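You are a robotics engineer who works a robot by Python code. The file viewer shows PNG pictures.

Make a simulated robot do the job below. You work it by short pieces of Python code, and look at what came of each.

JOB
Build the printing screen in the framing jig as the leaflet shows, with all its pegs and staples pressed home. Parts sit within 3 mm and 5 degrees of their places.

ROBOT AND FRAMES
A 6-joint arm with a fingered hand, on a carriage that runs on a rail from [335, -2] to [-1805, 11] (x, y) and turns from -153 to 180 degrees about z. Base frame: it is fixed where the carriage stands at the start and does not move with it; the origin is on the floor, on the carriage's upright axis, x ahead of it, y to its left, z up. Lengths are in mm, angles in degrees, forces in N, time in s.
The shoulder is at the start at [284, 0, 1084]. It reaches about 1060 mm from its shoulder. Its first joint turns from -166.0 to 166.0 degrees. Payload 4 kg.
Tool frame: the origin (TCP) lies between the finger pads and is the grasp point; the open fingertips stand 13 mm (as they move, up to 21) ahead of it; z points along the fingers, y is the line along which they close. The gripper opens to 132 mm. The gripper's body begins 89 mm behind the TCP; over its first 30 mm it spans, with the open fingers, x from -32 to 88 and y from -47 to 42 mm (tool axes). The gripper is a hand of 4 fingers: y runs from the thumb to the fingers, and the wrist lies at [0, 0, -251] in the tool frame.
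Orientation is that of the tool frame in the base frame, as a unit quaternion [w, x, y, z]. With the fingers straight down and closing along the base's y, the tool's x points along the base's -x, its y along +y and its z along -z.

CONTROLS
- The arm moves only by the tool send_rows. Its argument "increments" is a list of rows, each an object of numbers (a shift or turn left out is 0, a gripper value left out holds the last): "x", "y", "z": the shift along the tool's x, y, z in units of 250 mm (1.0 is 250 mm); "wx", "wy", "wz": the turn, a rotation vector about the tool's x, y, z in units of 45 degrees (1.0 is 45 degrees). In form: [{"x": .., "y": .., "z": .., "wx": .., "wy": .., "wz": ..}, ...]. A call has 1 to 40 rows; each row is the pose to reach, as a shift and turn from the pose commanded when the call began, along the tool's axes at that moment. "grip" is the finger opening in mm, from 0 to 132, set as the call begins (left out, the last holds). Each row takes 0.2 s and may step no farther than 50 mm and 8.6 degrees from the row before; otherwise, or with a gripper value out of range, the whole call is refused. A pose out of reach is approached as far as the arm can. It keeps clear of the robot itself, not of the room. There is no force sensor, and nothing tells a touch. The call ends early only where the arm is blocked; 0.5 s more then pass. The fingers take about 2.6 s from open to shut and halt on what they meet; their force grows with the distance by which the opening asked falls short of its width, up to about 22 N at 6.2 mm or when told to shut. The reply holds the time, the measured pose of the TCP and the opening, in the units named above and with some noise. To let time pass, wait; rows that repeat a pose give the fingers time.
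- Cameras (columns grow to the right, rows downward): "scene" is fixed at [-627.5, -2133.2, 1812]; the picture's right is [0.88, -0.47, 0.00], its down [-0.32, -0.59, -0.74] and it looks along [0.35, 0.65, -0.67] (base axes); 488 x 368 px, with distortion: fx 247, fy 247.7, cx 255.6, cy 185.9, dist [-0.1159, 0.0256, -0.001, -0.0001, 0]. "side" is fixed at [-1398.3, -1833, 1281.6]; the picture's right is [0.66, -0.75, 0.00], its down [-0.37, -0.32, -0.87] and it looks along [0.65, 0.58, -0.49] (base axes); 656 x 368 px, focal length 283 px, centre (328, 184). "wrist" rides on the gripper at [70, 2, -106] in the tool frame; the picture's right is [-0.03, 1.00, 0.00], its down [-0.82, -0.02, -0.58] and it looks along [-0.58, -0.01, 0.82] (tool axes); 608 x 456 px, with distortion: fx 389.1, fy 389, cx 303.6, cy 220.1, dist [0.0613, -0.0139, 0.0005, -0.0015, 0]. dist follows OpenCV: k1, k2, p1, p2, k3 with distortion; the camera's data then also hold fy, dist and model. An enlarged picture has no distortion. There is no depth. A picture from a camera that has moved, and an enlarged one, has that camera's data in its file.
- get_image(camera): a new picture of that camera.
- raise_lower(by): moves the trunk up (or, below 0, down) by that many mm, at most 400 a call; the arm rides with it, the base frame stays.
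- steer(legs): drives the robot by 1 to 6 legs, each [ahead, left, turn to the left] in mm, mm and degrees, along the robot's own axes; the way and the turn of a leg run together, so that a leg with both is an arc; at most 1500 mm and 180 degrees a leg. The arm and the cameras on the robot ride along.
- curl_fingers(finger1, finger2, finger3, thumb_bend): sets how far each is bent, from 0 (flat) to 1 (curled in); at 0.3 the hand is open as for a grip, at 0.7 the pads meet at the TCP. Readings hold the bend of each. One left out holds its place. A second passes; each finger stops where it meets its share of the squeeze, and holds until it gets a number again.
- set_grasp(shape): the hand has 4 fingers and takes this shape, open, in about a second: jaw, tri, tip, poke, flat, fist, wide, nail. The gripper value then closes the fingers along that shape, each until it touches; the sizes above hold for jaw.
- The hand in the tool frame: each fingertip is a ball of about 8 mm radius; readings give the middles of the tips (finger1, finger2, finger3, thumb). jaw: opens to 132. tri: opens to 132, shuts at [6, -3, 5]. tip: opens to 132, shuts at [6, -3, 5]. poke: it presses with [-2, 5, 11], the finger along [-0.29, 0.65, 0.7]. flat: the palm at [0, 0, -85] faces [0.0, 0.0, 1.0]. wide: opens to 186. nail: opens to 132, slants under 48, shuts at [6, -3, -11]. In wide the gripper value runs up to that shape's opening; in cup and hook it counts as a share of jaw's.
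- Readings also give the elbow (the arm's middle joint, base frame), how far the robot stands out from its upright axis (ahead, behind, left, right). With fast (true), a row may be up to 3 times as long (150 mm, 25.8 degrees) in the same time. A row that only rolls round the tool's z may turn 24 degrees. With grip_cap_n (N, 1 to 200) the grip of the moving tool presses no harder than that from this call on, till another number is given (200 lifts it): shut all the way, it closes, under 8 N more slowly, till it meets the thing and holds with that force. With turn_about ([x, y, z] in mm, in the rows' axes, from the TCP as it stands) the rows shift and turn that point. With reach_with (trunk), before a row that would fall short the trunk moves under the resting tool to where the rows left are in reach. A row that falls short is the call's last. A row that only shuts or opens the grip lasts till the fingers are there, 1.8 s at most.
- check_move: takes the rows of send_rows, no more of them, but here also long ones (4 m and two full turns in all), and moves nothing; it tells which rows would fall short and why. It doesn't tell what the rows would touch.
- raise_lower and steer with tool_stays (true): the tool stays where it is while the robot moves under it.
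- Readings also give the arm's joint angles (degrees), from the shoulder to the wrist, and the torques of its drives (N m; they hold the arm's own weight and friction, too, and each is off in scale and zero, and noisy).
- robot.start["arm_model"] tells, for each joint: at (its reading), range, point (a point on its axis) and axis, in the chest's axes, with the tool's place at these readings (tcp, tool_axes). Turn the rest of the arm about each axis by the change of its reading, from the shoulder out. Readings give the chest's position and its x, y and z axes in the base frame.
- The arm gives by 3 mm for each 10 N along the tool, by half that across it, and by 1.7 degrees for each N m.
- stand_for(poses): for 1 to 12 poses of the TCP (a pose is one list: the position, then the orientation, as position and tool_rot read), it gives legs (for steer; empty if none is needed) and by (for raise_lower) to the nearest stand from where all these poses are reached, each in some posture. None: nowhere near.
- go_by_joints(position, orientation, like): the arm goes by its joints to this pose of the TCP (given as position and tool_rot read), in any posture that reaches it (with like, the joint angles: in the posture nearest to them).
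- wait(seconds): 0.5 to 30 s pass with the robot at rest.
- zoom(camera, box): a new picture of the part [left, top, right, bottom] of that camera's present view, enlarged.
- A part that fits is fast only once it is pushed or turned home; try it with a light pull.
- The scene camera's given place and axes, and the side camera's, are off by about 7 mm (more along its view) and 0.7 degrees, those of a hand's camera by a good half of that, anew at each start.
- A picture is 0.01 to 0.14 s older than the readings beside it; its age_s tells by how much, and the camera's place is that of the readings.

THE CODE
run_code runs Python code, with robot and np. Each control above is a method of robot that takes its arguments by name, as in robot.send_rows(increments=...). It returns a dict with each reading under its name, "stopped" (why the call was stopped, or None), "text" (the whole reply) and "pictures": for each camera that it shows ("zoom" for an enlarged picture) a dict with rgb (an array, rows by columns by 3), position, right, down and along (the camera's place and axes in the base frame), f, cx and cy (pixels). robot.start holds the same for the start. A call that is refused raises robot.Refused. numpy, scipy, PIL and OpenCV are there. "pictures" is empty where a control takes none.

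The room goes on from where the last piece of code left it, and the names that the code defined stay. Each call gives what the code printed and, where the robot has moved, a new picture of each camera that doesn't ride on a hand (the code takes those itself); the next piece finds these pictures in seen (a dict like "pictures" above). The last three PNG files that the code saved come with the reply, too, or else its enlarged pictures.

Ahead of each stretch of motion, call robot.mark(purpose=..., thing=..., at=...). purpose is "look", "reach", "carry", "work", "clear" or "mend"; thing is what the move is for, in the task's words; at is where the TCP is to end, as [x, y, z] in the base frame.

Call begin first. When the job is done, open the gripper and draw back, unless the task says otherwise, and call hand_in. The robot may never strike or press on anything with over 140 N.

Request:
begin()

```text
The code runs in /workdir/runs/start0.
clock: 0.0
position: [589.5, -203.8, 1137.1]
tool_rot: [0.0, 0.0, 1.0, 0.0]
gripper_width: 131.9
shape: jaw
bend: [0.3, 0.3, 0.3, 0.3]
fingertips: [[18.5, 74.3, 5.0], [-17.7, 74.5, 5.4], [-18.7, -73.6, 4.5], [18.5, -74.2, 5.4]]
joint angles: [33.7, -4.1, 0.0, 119.0, 0.0, 65.1, -123.7]
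joint torques: [-0.85, -8.31, -0.01, -8.43, -0.08, 0.11, 0.06]
elbow: [292.2, -4.7, 1510.0]
trunk travel left (down, up): [-400.0, 228.0]
robot x, y, heading: [2.4, 1.6, -0.0]
stands out: [648.0, 2036.0, 270.0, 287.0]
chest position: [284.5, -0.7, 1084.4]
chest axes: [[1.0, 0.0, 0.0], [0.0, 1.0, 0.0], [0.0, 0.0, 1.0]]
at 0 s; pictures: scene, side
```

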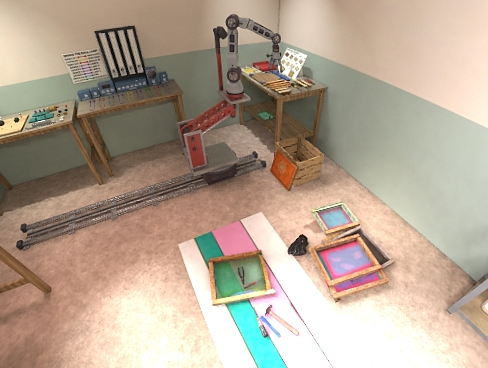

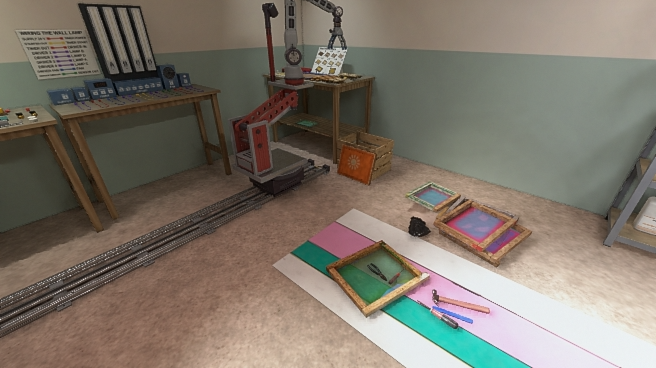

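```python
from PIL import Image
import json
print({k:(v if k!='pictures' else list(v)) for k,v in robot.start.items() if k!='text'})
def save(p,name):
    Image.fromarray(p['rgb']).save(name)
r=robot.zoom(camera='scene',box=[235,35,335,110]); p=r['pictures']['zoom']; save(p,'z1.png'); print({k:v for k,v in p.items() if k!='rgb'},p['rgb'].shape)
r=robot.zoom(camera='side',box=[280,30,390,100]); p=r['pictures']['zoom']; save(p,'z2.png'); print({k:v for k,v in p.items() if k!='rgb'},p['rgb'].shape)
r=robot.get_image(camera='wrist'); p=r['pictures']['wrist']; save(p,'w0.png'); print({k:v for k,v in p.items() if k!='rgb'},p['rgb'].shape)
```

```text
{'stopped': None, 'clock': 0.0, 'position': [589.5, -203.8, 1137.1], 'tool_rot': [0.0, 0.0, 1.0, 0.0], 'gripper_width': 131.9, 'shape': 'jaw', 'bend': [0.3, 0.3, 0.3, 0.3], 'fingertips': [[18.5, 74.3, 5.0], [-17.7, 74.5, 5.4], [-18.7, -73.6, 4.5], [18.5, -74.2, 5.4]], 'joint angles': [33.7, -4.1, 0.0, 119.0, 0.0, 65.1, -123.7], 'joint torques': [-0.85, -8.31, -0.01, -8.43, -0.08, 0.11, 0.06], 'elbow': [292.2, -4.7, 1510.0], 'trunk travel left (down, up)': [-400.0, 228.0], 'robot x, y, heading': [2.4, 1.6, -0.0], 'stands out': [648.0, 2036.0, 270.0, 287.0], 'chest position': [284.5, -0.7, 1084.4], 'chest axes': [[1.0, 0.0, 0.0], [0.0, 1.0, 0.0], [0.0, 0.0, 1.0]], 'pictures': ['scene', 'wrist', 'side'], 'arm_model': {'at': [33.71, -4.11, 0.0, 119.0, -0.01, 65.1, -123.71], 'range': [[-164.0, 164.0], [-84.0, 118.0], [0.0, 0.0], [2.0, 147.0], [-164.0, 164.0], [-115.0, 115.0], [-172.0, 172.0]], 'point': [[0.0, 0.0, -162.5], [0.0, 0.0, 0.0], [-7.6, 5.1, 126.9], [8.0, -5.3, 425.8], [112.8, -75.2, 411.5], [305.7, -204.0, 303.8], [305.7, -204.0, 233.8]], 'axis': [[0.0, 0.0, -1.0], [0.555, 0.8319, 0.0], [0.0, 0.0, 0.0], [0.555, 0.8319, 0.0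], [0.7546, -0.5034, -0.4209], [0.5549, 0.8319, -0.0001], [0.0, -0.0001, -1.0]], 'slides': [False, False, False, False, False, False, False], 'tcp': [305.7, -204.0, 52.5], 'tool_axes': [[-1.0, 0.0, 0.0], [0.0, 1.0, -0.0001], [0.0, -0.0001, -1.0]]}}
{'position': array([ -627.5, -2133.2,  1812. ]), 'right': array([ 0.882 , -0.4712,  0.    ]), 'down': array([-0.3164, -0.5921, -0.7411]), 'along': array([ 0.3492,  0.6537, -0.6713]), 'f': 1119.4, 'cx': 102.6, 'cy': 719.2, 'age_s': 0.041} (372, 488, 3)
{'position': array([-1398.3, -1833. ,  1281.6]), 'right': array([ 0.6613, -0.7501,  0.    ]), 'down': array([-0.3674, -0.3239, -0.8719]), 'along': array([ 0.654 ,  0.5765, -0.4897]), 'f': 1489.2, 'cx': 291.2, 'cy': 809.6, 'age_s': 0.051} (368, 656, 3)
{'position': array([ 519.3, -203.8, 1243. ]), 'right': array([ 2.520e-02,  9.997e-01, -7.000e-04]), 'down': array([ 0.8161, -0.0202,  0.5777]), 'along': array([ 0.5775, -0.0151, -0.8163]), 'f': 389.1, 'cx': 303.6, 'cy': 220.1, 'fy': 389.0, 'dist': array([ 0.0613, -0.0139,  0.0005, -0.0015,  0.    ]), 'model': 'radial', 'age_s': 0.035} (456, 608, 3)
at 0 s; pictures: z1.png, z2.png, w0.png
```

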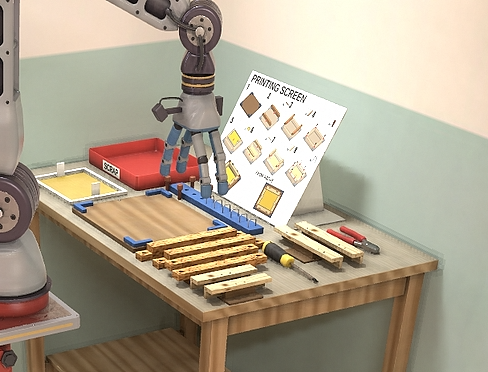

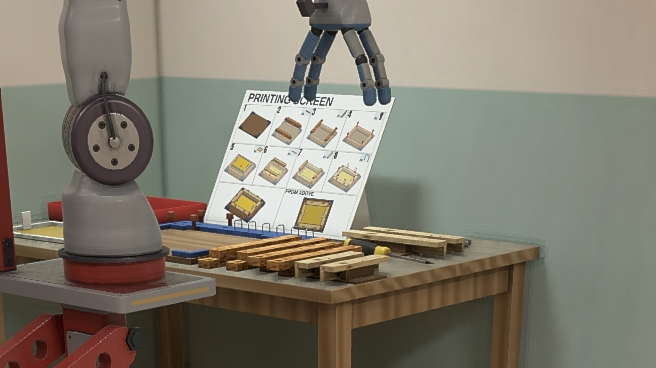

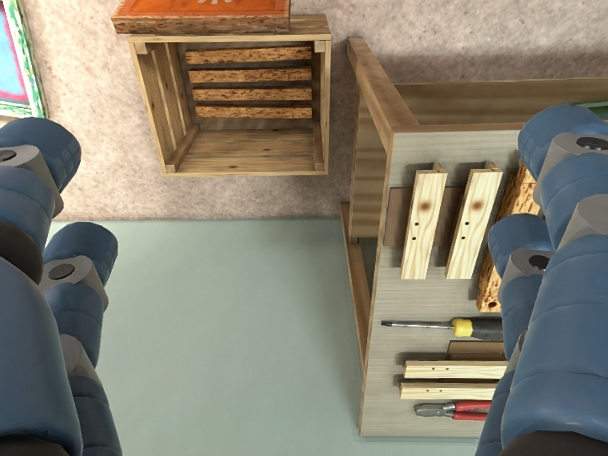

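```python
def zoom(cam,box,name,scale=1):
    r=robot.zoom(camera=cam,box=box); p=r['pictures']['zoom']
    im=Image.fromarray(p['rgb'])
    if scale!=1: im=im.resize((int(im.width*scale),int(im.height*scale)),Image.LANCZOS)
    im.save(name); return p
p=zoom('side',[310,42,354,78],'z1.png',2); print(p['f'],p['rgb'].shape)
p=zoom('scene',[275,46,310,82],'z2.png',2); print(p['f'],p['rgb'].shape)
p=zoom('scene',[238,58,298,98],'z3.png',2); print(p['f'],p['rgb'].shape)
```

```text
2895.7 (368, 656, 3)
2315.4 (372, 488, 3)
1942.0 (372, 488, 3)
at 0 s; pictures: z1.png, z2.png, z3.png
```

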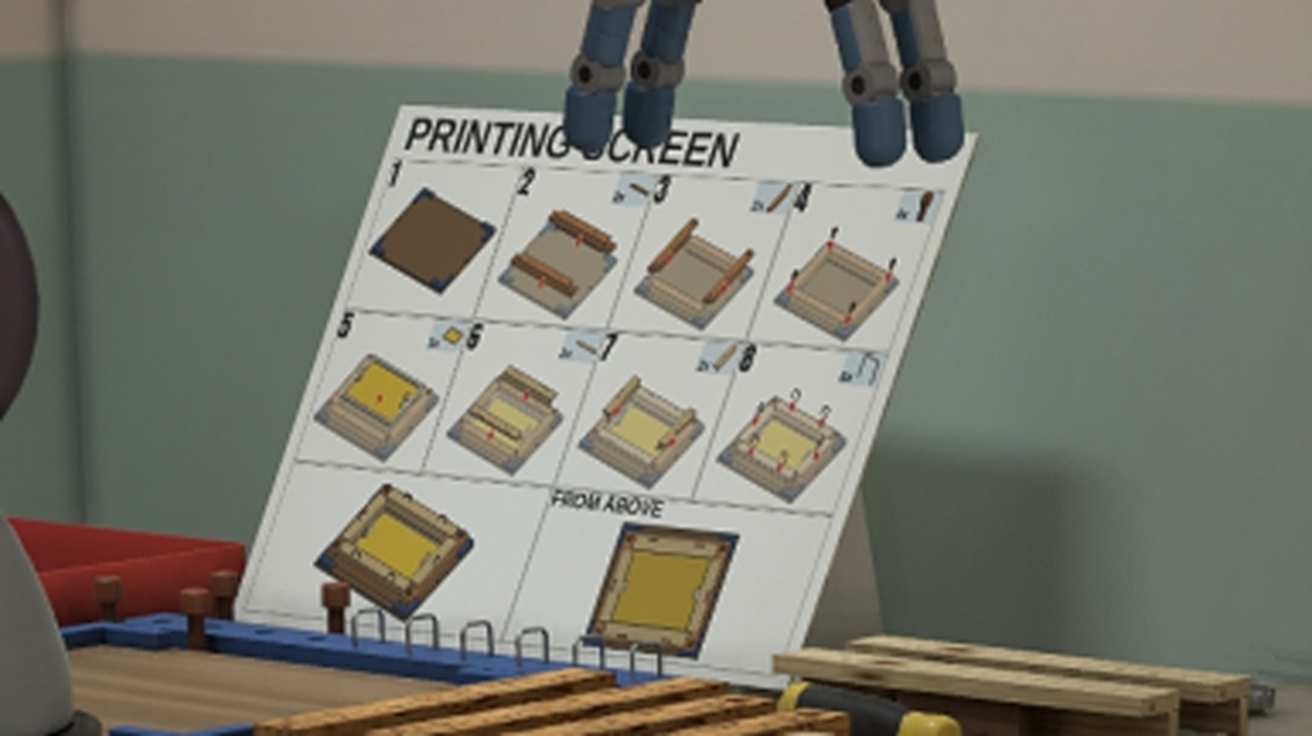

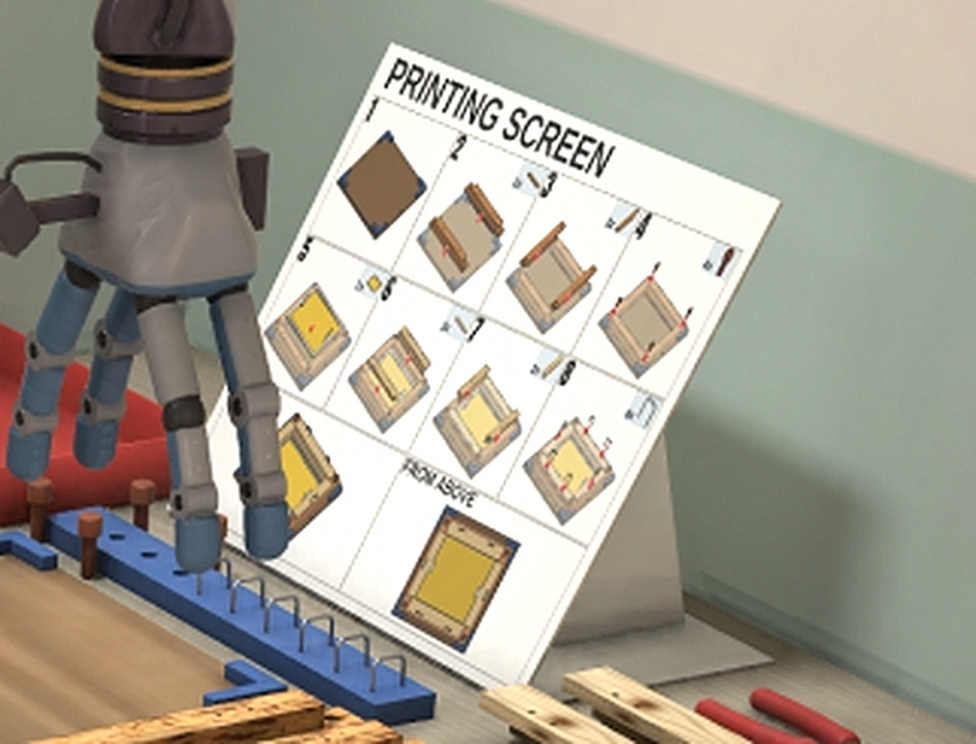

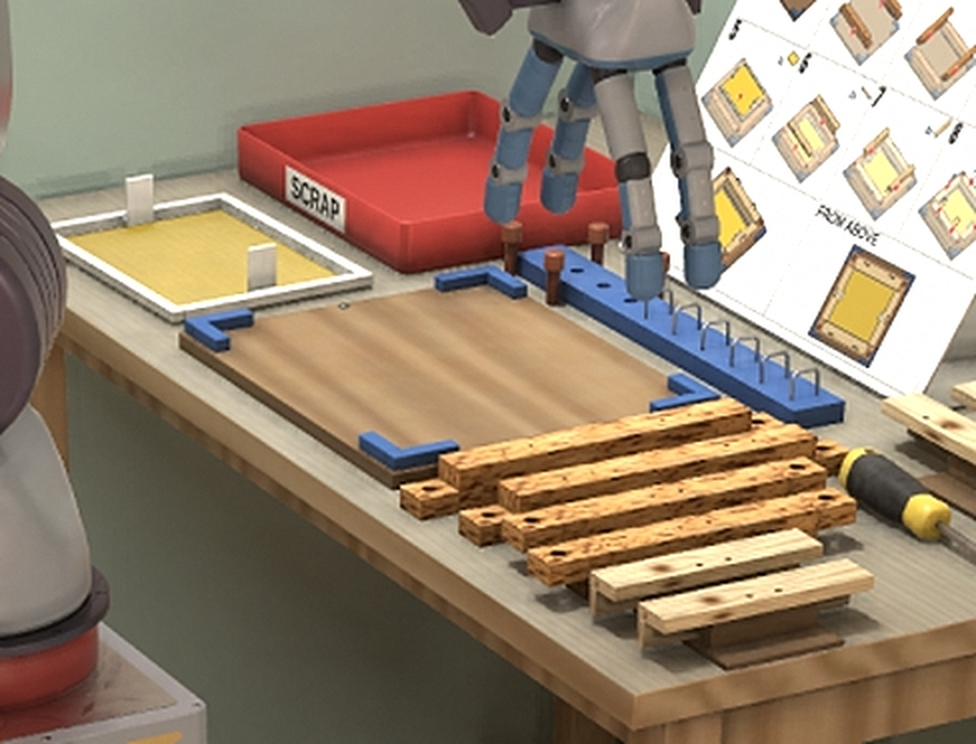

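```python
import cv2
from scipy.spatial.transform import Rotation as Rot
def ray(p,u,v):
    x=(u-p['cx'])/p['f']; y=(v-p['cy'])/p.get('fy',p['f'])
    if p.get('dist') is not None:
        K=np.array([[p['f'],0,p['cx']],[0,p.get('fy',p['f']),p['cy']],[0,0,1]])
        x,y=cv2.undistortPoints(np.array([[[u,v]]],float),K,np.array(p['dist'],float))[0,0]
    d=np.array(p['along'])+x*np.array(p['right'])+y*np.array(p['down'])
    return np.array(p['position'],float),d/np.linalg.norm(d)
def onz(p,u,v,z):
    o,d=ray(p,u,v); return o+d*(z-o[2])/d[2]
def proj(p,X):
    X=np.atleast_2d(np.array(X,float))-np.array(p['position'])
    x=X@np.array(p['right']);y=X@np.array(p['down']);z=X@np.array(p['along'])
    x=x/z;y=y/z
    if p.get('dist') is not None:
        k1,k2,p1,p2,k3=p['dist']; r2=x*x+y*y; k=1+k1*r2+k2*r2**2+k3*r2**3
        x,y=x*k+2*p1*x*y+p2*(r2+2*x*x), y*k+p1*(r2+2*y*y)+2*p2*x*y
    return np.stack([p['cx']+p['f']*x,p['cy']+p.get('fy',p['f'])*y],1)
def tri(obs):
    A=np.zeros((3,3));b=np.zeros(3);rs=[]
    for p,u,v in obs:
        o,d=ray(p,u,v);M=np.eye(3)-np.outer(d,d);A+=M;b+=M@o;rs.append((o,M))
    X=np.linalg.solve(A,b)
    return X,[round(float(np.linalg.norm(M@(X-o))),2) for o,M in rs]
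P={}
P['w0']=robot.get_image(camera='wrist')['pictures']['wrist']
P['w0a']=zoom('wrist',[370,140,550,320],'z1.png',2)
P['w0b']=zoom('wrist',[360,300,540,440],'z2.png',2)
P['sd0']=zoom('side',[270,55,380,100],'z3.png',2)
for k in ['w0a','w0b','sd0']: print({a:b for a,b in P[k].items() if a!='rgb'})
```

```text
{'position': array([ 519.3, -203.8, 1243. ]), 'right': array([ 2.520e-02,  9.997e-01, -7.000e-04]), 'down': array([ 0.8161, -0.0202,  0.5777]), 'along': array([ 0.5775, -0.0151, -0.8163]), 'f': 986.2, 'cx': -86.3, 'cy': 202.3, 'age_s': 0.035}
{'position': array([ 519.3, -203.8, 1243. ]), 'right': array([ 2.520e-02,  9.997e-01, -7.000e-04]), 'down': array([ 0.8161, -0.0202,  0.5777]), 'along': array([ 0.5775, -0.0151, -0.8163]), 'f': 1284.3, 'cx': -170.6, 'cy': -258.3, 'age_s': 0.035}
{'position': array([-1398.3, -1833. ,  1281.6]), 'right': array([ 0.6613, -0.7501,  0.    ]), 'down': array([-0.3674, -0.3239, -0.8719]), 'along': array([ 0.654 ,  0.5765, -0.4897]), 'f': 1689.4, 'cx': 345.9, 'cy': 819.1, 'age_s': 0.051}
at 0 s; pictures: z1.png, z2.png, z3.png
```

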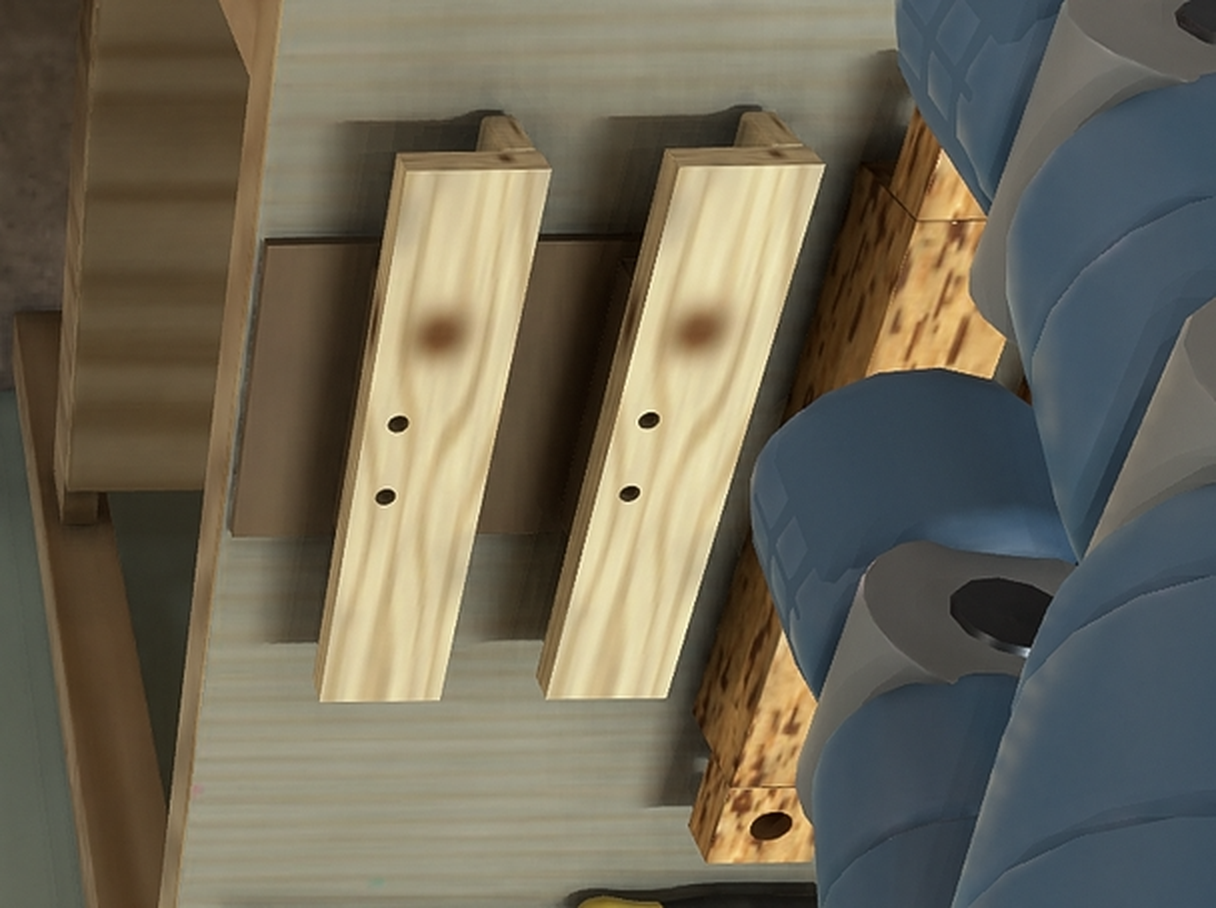

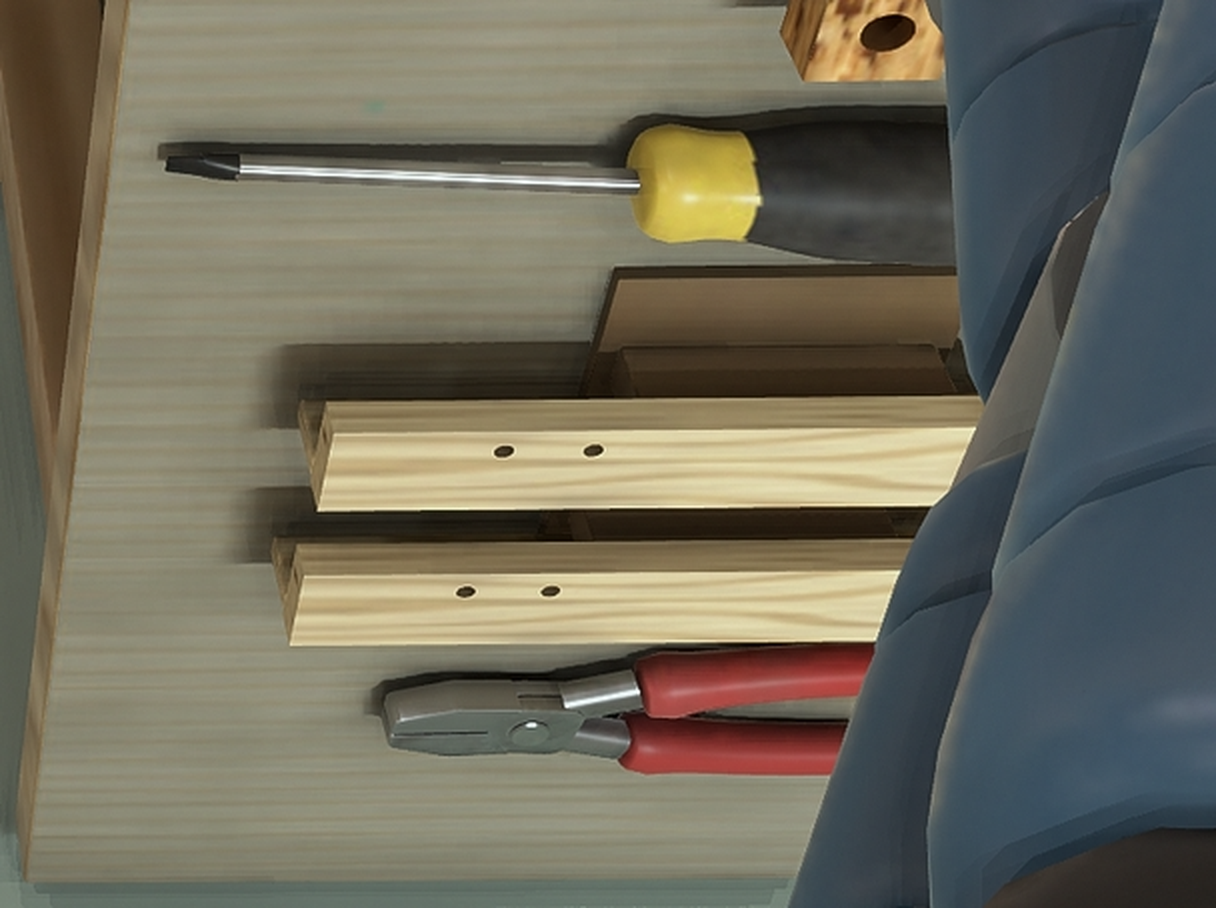

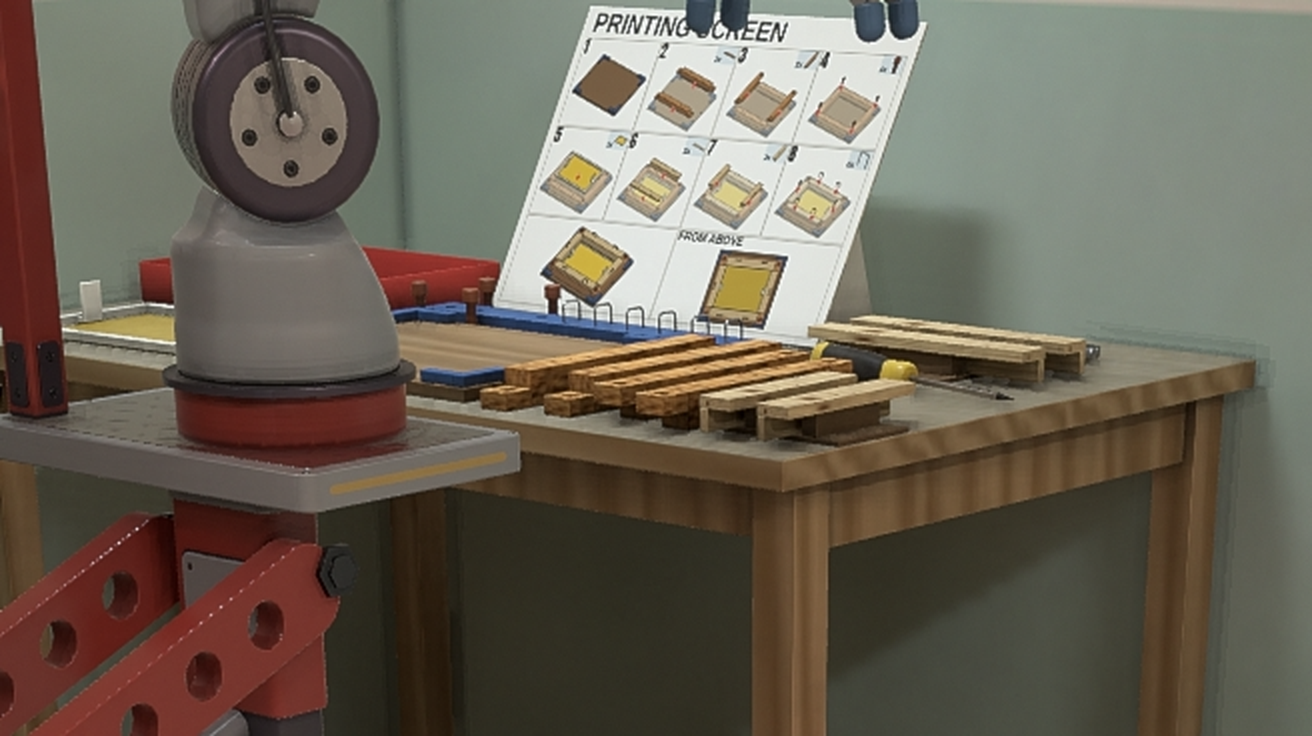

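```python
print(tri([(P['w0'],393,133),(P['sd0'],783/2,461/2)]))
print(tri([(P['w0b'],27/2,880/2),(P['sd0'],1255/2,361/2)]))
print(tri([(P['w0a'],408/2,170/2),(P['sd0'],796/2,406/2)]))
print(tri([(P['w0b'],168/2,165/2),(P['sd0'],1010/2,397/2)]))
P['sc0']=zoom('scene',[238,58,298,98],'z3.png',2)
print(tri([(P['w0'],393,133),(P['sc0'],637/2,693/2)]))
```

```text
(array([700.69955236, -92.31512555, 796.68798809]), [11.72, 11.72])
(array([1358.27248627,  -96.94019665,  810.90256644]), [21.22, 21.22])
(array([741.45898783, -66.2611616 , 829.1578695 ]), [8.27, 8.27])
(array([1016.65710367,  -79.39073021,  812.36799496]), [18.04, 18.04])
(array([ 699.35100505, -110.06045233,  829.35022918]), [4.49, 4.49])
at 0 s; pictures: z3.png
```

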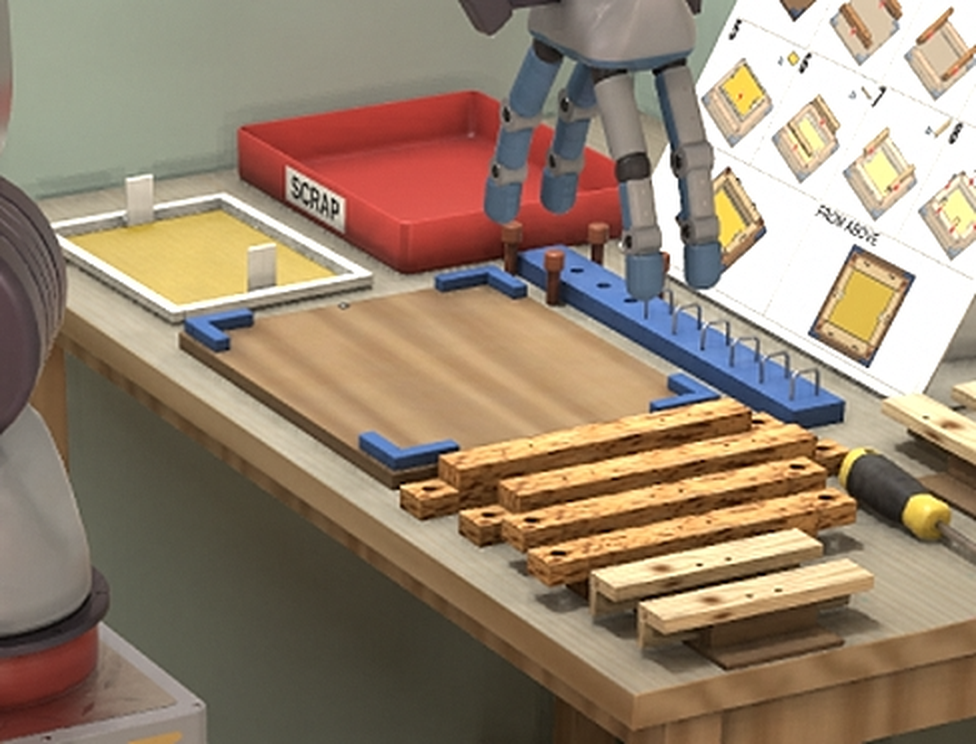

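```python
np.set_printoptions(precision=1,suppress=True,linewidth=160)
for n,(u,v) in dict(tc=(637,693),jig_nl=(180,345),jig_nr=(395,485),jig_fl=(492,280),mesh_nr=(175,320),mesh_fr=(371,283),mesh_fl=(222,203),peg1=(512,274),peg2=(553,305),peg3=(598,265),hold_r=(815,425),bar1n=(415,517),bar1f=(770,440),bar2n=(475,545),bar3n=(520,570),bar4n=(545,605),leaf_r=(918,398),scrap=(405,272)).items():
    print(n,onz(P['sc0'],u/2,v/2,829))
print(robot.check_move(increments=[dict(x=-0.8,y=1.6,z=0)])['text'])
```

```text
tc [ 705.3 -108.9  829. ]
jig_nl [748.1 610.7 829. ]
jig_nr [748.2 279.2 829. ]
jig_fl [1033.  631.  829.]
mesh_nr [770.7 663.5 829. ]
mesh_fr [945.8 669.4 829. ]
mesh_fl [936.6 905.  829. ]
peg1 [1054.3  636.3  829. ]
peg2 [1044.3  557.1  829. ]
peg3 [1125.7  623.3  829. ]
hold_r [1074.6  240.7  829. ]
bar1n [730.6 219.6 829. ]
bar1f [1028.9  230.3  829. ]
bar2n [741.  155.5 829. ]
bar3n [745.  102.5 829. ]
bar4n [728.4  42.3 829. ]
leaf_r [1172.9  252.3  829. ]
scrap [982.4 680.2 829. ]
every row is in reach
fingertips at the last pose, as now bent (base frame): [[771.0, 270.0, 1132.0], [807.0, 270.0, 1132.0], [807.0, 122.0, 1132.0], [771.0, 122.0, 1132.0]]
at 0 s; pictures: scene, side
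```

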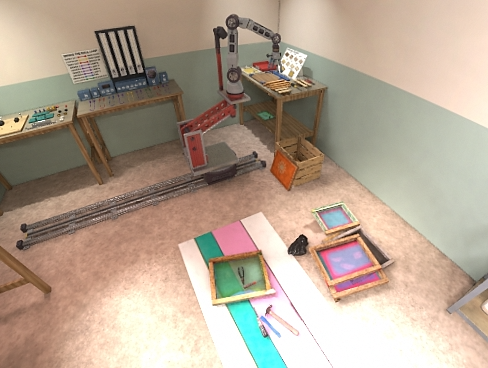

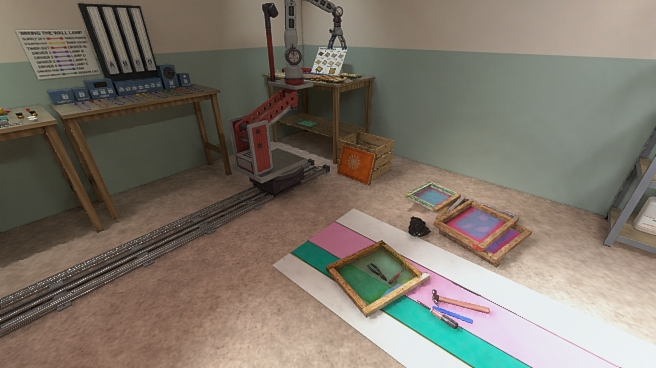

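```python
print(tri([(P['sd0'],520/2,435/2),(P['sc0'],203/2,703/2)]))
q=[0,0,1,0]
poses=[[830,-60,850]+q,[1150,0,850]+q,[1030,630,850]+q,[855,800,850]+q,[1125,630,850]+q,[750,280,850]+q,[1125,630,950]+q,[855,800,950]+q]
r=robot.stand_for(poses=poses); print(r['text'])
a=zoom('side',[215,0,385,200],'z1.png',2)
b=zoom('scene',[160,10,340,200],'z2.png',2)
```

```text
(array([431.6, -50.1, 849. ]), [5.63, 5.63])
legs: None
by: None
at 0 s; pictures: scene, side, z1.png, z2.png
```

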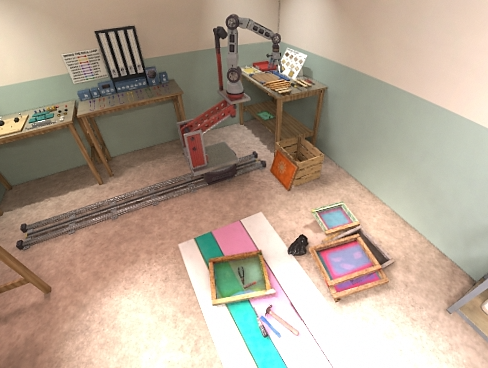

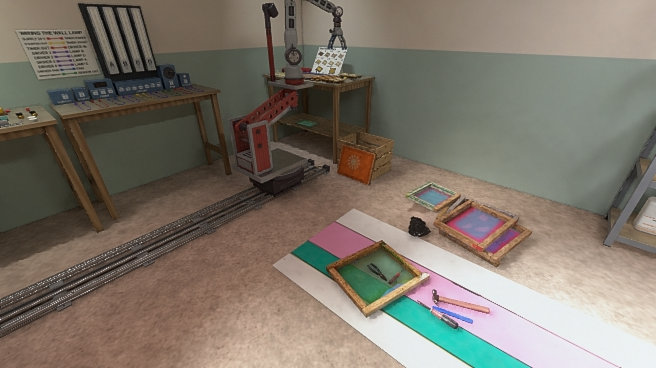

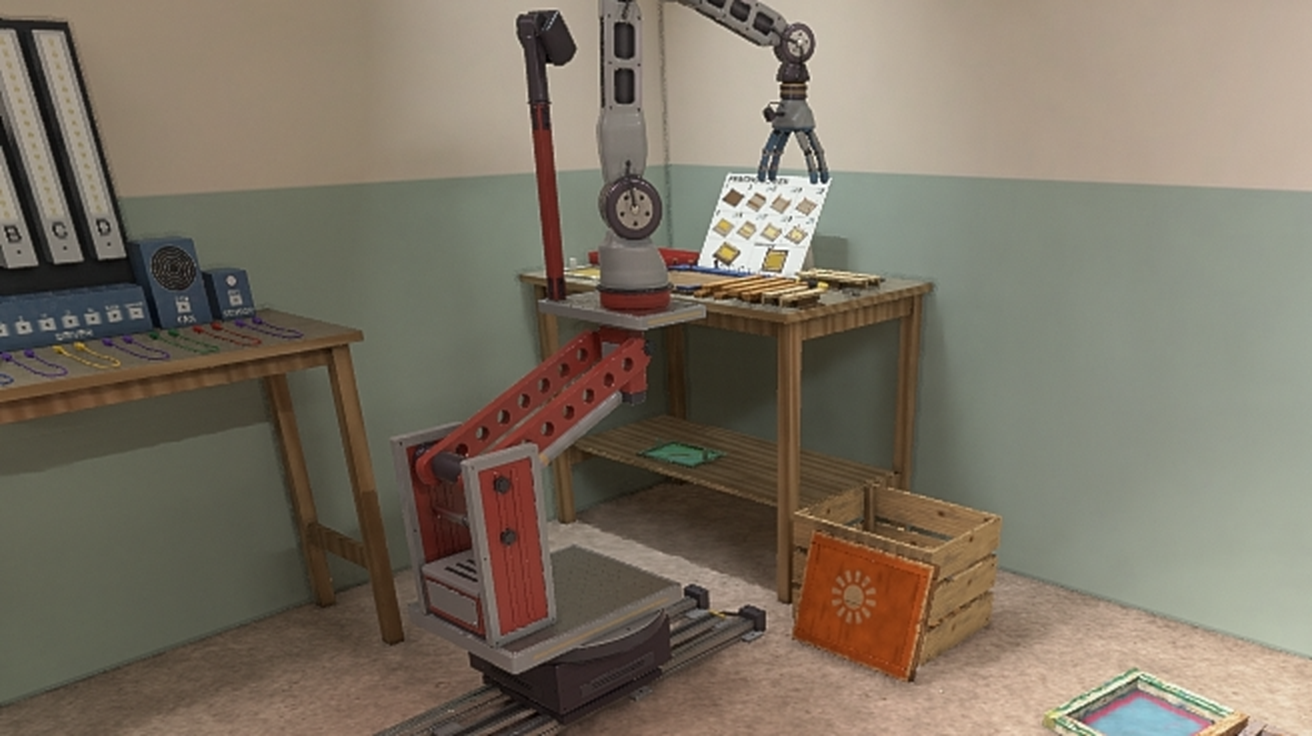

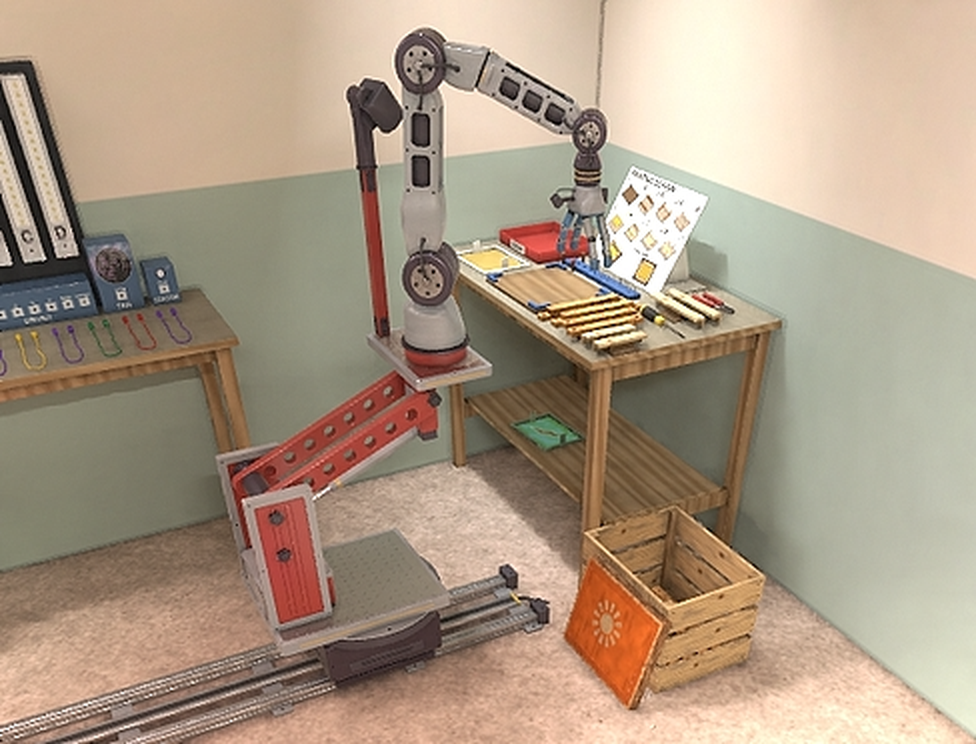

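```python
def sf(pts,q=[0,0,1,0]):
    r=robot.stand_for(poses=[list(p)+list(q) for p in pts]); return r.get('legs'),r.get('by')
print('jig',sf([[1020,610,850],[760,290,850],[760,610,850],[1020,290,850]]))
print('jig+bars',sf([[1020,610,850],[760,290,850],[760,610,850],[1020,290,850],[880,40,850],[830,-60,850]]))
print('jig+pegs',sf([[1020,610,850],[760,290,850],[760,610,850],[1020,290,850],[1125,630,850]]))
print('jig+mesh',sf([[1020,610,850],[760,290,850],[760,610,850],[1020,290,850],[855,800,850]]))
print('jig+mesh far',sf([[1020,610,850],[760,290,850],[760,610,850],[1020,290,850],[855,900,850]]))
print('jig+long',sf([[1020,610,850],[760,290,850],[760,610,850],[1020,290,850],[1150,0,850]]))
print('pegs',sf([[1125,630,850]]))
print('mesh',sf([[855,800,850]]))
for k,p in (('side',a),('scene',b)):
    print(k,proj(p,[[284.5,0,1084.4],[284.5,0,922],[292,-4.7,1510],[589.5,-203.8,1137.1],[589.5,-203.8,1388],[0,0,0],[335,0,0]])*2)
```

```text
jig ([[305.9, -1.8, 0.0], [0.0, 0.0, 30.0]], -200.0)
jig+bars ([[230.9, -1.4, 0.0], [0.0, 0.0, 15.0]], 0.0)
jig+pegs ([[305.9, -1.8, 0.0], [0.0, 0.0, 30.0]], -200.0)
jig+mesh ([[305.9, -1.8, 0.0], [0.0, 0.0, 60.0]], -100.0)
jig+mesh far ([[305.9, -1.8, 0.0], [0.0, 0.0, 60.0]], -100.0)
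jig+long ([[305.9, -1.8, 0.0]], 0.0)
pegs ([[338.4, -2.0, 0.0], [0.0, 0.0, 30.0]], -200.0)
mesh ([[338.4, -2.0, 0.0], [0.0, 0.0, 60.0]], -100.0)
side [[637.8 196.2]
 [641.9 275.8]
 [629.9 -41.8]
 [800.7 166.4]
 [803.1  33.4]
 [578.4 681.2]
 [674.4 635.4]]
scene [[427.8 275.4]
 [431.7 342.3]
 [419.6  64.2]
 [580.  257. ]
 [585.9 134.4]
 [365.8 654. ]
 [462.4 622.9]]
at 0 s; pictures: scene, side
```

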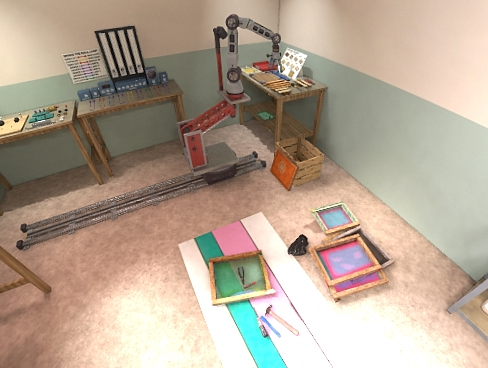

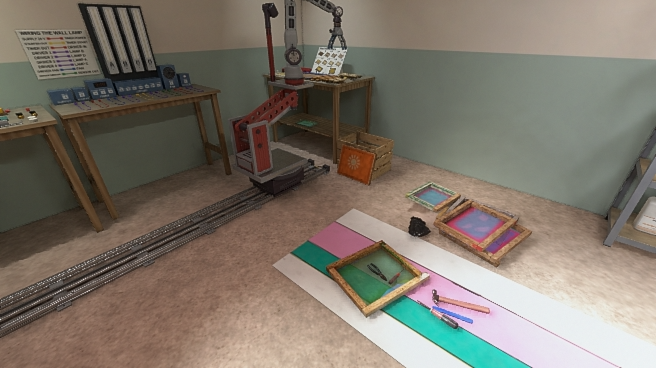

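```python
def bz(u,v,z): return onz(b,(u-2.5)/2,(v+4)/2,z)
for z in (860,880,900):
    print(z,[bz(u,v,z) for u,v in [(418,381),(492,364),(369,340),(437,358)]])
for z in (180,200,230):
    print(z,[bz(u,v,z) for u,v in [(281,643),(449,596),(396,529)]])
print('orange',[bz(u,v,0) for u,v in [(566,636),(637,708)]])
for z in (800,820): print('table',[bz(u,v,z) for u,v in [(596,362),(781,321),(450,246)]])
print('leg',[bz(u,v,0) for u,v in [(458,467)]])
print(robot.start['text'][:1500])
```

```text
860 [array([197.4, -85.3, 860. ]), array([408.4, -79.4, 860. ]), array([186.7, 221.2, 860. ]), array([299. ,  22.9, 860. ])]
880 [array([ 180.1, -128.3,  880. ]), array([ 386.7, -122.5,  880. ]), array([169.6, 171.7, 880. ]), array([279.6, -22.3, 880. ])]
900 [array([ 162.7, -171.3,  900. ]), array([ 364.9, -165.6,  900. ]), array([152.5, 122.3, 900. ]), array([260.1, -67.6, 900. ])]
180 [array([-269.7,  -65.8,  180. ]), array([246.3, -87.6, 180. ]), array([249.7, 334.8, 180. ])]
200 [array([-274.1,  -91.1,  200. ]), array([ 235.6, -112.7,  200. ]), array([239. , 304.5, 200. ])]
230 [array([-280.6, -129.2,  230. ]), array([ 219.5, -150.3,  230. ]), array([222.9, 259.2, 230. ])]
orange [array([ 580.2, -231. ,    0. ]), array([ 592.6, -615.3,   -0. ])]
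table [array([733.2, -73.1, 800. ]), array([1386.6,  -76.3,  800. ]), array([ 818.1, 1054.2,  800. ])]
table [array([ 706.3, -113.8,  820. ]), array([1346.8, -116.9,  820. ]), array([789.5, 991.3, 820. ])]
leg [array([750.3, 921. ,   0. ])]
clock: 0.0
position: [589.5, -203.8, 1137.1]
tool_rot: [0.0, 0.0, 1.0, 0.0]
gripper_width: 131.9
shape: jaw
bend: [0.3, 0.3, 0.3, 0.3]
fingertips: [[18.5, 74.3, 5.0], [-17.7, 74.5, 5.4], [-18.7, -73.6, 4.5], [18.5, -74.2, 5.4]]
joint angles: [33.7, -4.1, 0.0, 119.0, 0.0, 65.1, -123.7]
joint torques: [-0.85, -8.31, -0.01, -8.43, -0.08, 0.11, 0.06]
elbow: [292.2, -4.7, 1510.0]
trunk travel left (down, up): [-400.0, 228.0]
robot x, y, heading: [2.4, 1.6, -0.0]
stands out: [648.0, 2036.0, 270.0, 287.0]
chest position: [284.5, -0.7, 1084.4]
chest axes: [[1.0, 0.0, 0.0], [0.0, 1.0, 0.0], [0.0, 0.0, 1.0]]
at 0 s; pictures: none, as the robot has not moved
```

```python
robot.mark(purpose='reach',thing='framing jig and its parts',at=[880,243,1137])
h=np.radians(42)
r=robot.steer(legs=[[0,0,42],[303*np.cos(h),-303*np.sin(h),0]])
print(r['text'])
P['w1']=robot.get_image(camera='wrist')['pictures']['wrist']; save(P['w1'],'w1.png')
print({a:b for a,b in P['w1'].items() if a!='rgb'})
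```

```text
clock: 4.2
position: [872.0, 254.1, 1136.4]
tool_rot: [-0.001, -0.369, 0.929, -0.001]
gripper_width: 131.9
shape: jaw
bend: [0.3, 0.3, 0.3, 0.3]
fingertips: [[18.5, 74.3, 5.0], [-17.7, 74.5, 5.4], [-18.7, -73.6, 4.5], [18.5, -74.2, 5.4]]
joint angles: [33.7, -4.1, 0.0, 119.0, 0.0, 65.1, -123.7]
joint torques: [-0.83, -8.88, 0.0, -8.48, -0.06, 0.03, 0.14]
elbow: [522.0, 195.3, 1508.4]
trunk travel left (down, up): [-400.0, 228.0]
robot x, y, heading: [305.9, 1.7, 43.7]
stands out: [648.0, 1784.0, 1707.0, 287.0]
chest position: [510.8, 192.4, 1085.0]
chest axes: [[0.7282, 0.6854, 0.0], [-0.6854, 0.7282, 0.0], [0.0, 0.0001, 1.0]]
{'position': array([ 821.1,  207.3, 1243.9]), 'right': array([-0.7,  0.7, -0. ]), 'down': array([0.6, 0.5, 0.6]), 'along': array([ 0.4,  0.4, -0.8]), 'f': 389.1, 'cx': 303.6, 'cy': 220.1, 'fy': 389.0, 'dist': array([ 0.1, -0. ,  0. , -0. ,  0. ]), 'model': 'radial', 'age_s': 0.045}
at 4 s; pictures: scene, side, w1.png
```

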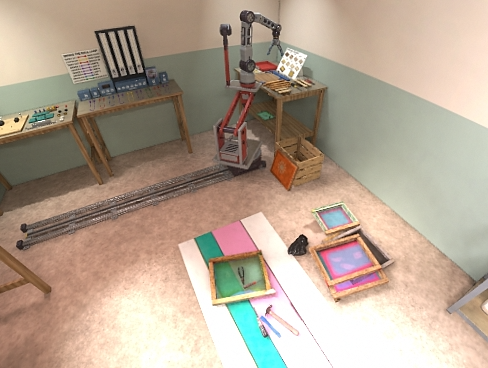

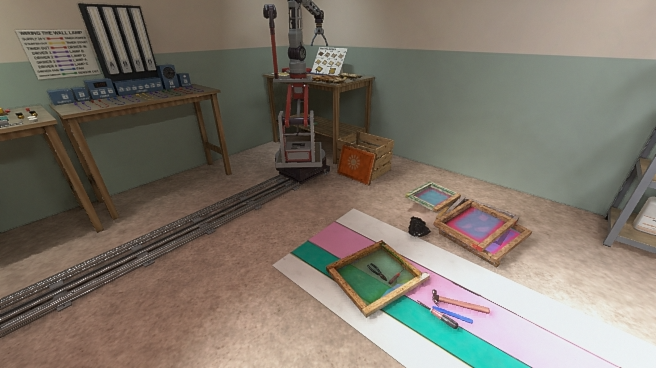

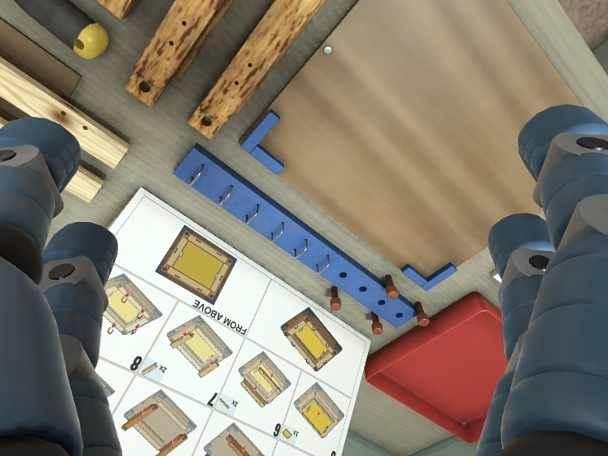

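```python
np.set_printoptions(precision=3,suppress=True,linewidth=160)
def rectify(p,org,ex,ey,w,h,s,scale_name=None):
    # sample plane org+ex*i/s+ey*j/s
    jj,ii=np.mgrid[0:int(h*s),0:int(w*s)]
    X=np.array(org,float)[None]+ii.reshape(-1,1)/s*np.array(ex,float)[None]+jj.reshape(-1,1)/s*np.array(ey,float)[None]
    uv=proj(p,X).astype(np.float32).reshape(int(h*s),int(w*s),2)
    return cv2.remap(p['rgb'],uv[...,0],uv[...,1],cv2.INTER_CUBIC)
def zr(box,name,ang,scale=2):
    r=robot.zoom(camera='wrist',box=box); p=r['pictures']['zoom']
    im=Image.fromarray(p['rgb']); im=im.resize((int(im.width*scale),int(im.height*scale)),Image.LANCZOS).rotate(ang,Image.BICUBIC,expand=True); im.save(name); return p
p1=zr([145,218,250,312],'z1.png',205)
p2=zr([265,298,360,380],'z2.png',205)
p3=zr([105,390,215,456],'z3.png',205)
print(r['text'])
print(robot.get_image(camera='wrist').keys())
```

```text
clock: 4.2
position: [872.0, 254.1, 1136.4]
tool_rot: [-0.001, -0.369, 0.929, -0.001]
gripper_width: 131.9
shape: jaw
bend: [0.3, 0.3, 0.3, 0.3]
fingertips: [[18.5, 74.3, 5.0], [-17.7, 74.5, 5.4], [-18.7, -73.6, 4.5], [18.5, -74.2, 5.4]]
joint angles: [33.7, -4.1, 0.0, 119.0, 0.0, 65.1, -123.7]
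joint torques: [-0.83, -8.88, 0.0, -8.48, -0.06, 0.03, 0.14]
elbow: [522.0, 195.3, 1508.4]
trunk travel left (down, up): [-400.0, 228.0]
robot x, y, heading: [305.9, 1.7, 43.7]
stands out: [648.0, 1784.0, 1707.0, 287.0]
chest position: [510.8, 192.4, 1085.0]
chest axes: [[0.7282, 0.6854, 0.0], [-0.6854, 0.7282, 0.0], [0.0, 0.0001, 1.0]]
dict_keys(['stopped', 'text', 'taken', 'pictures'])
at 4 s; pictures: z1.png, z2.png, z3.png
```

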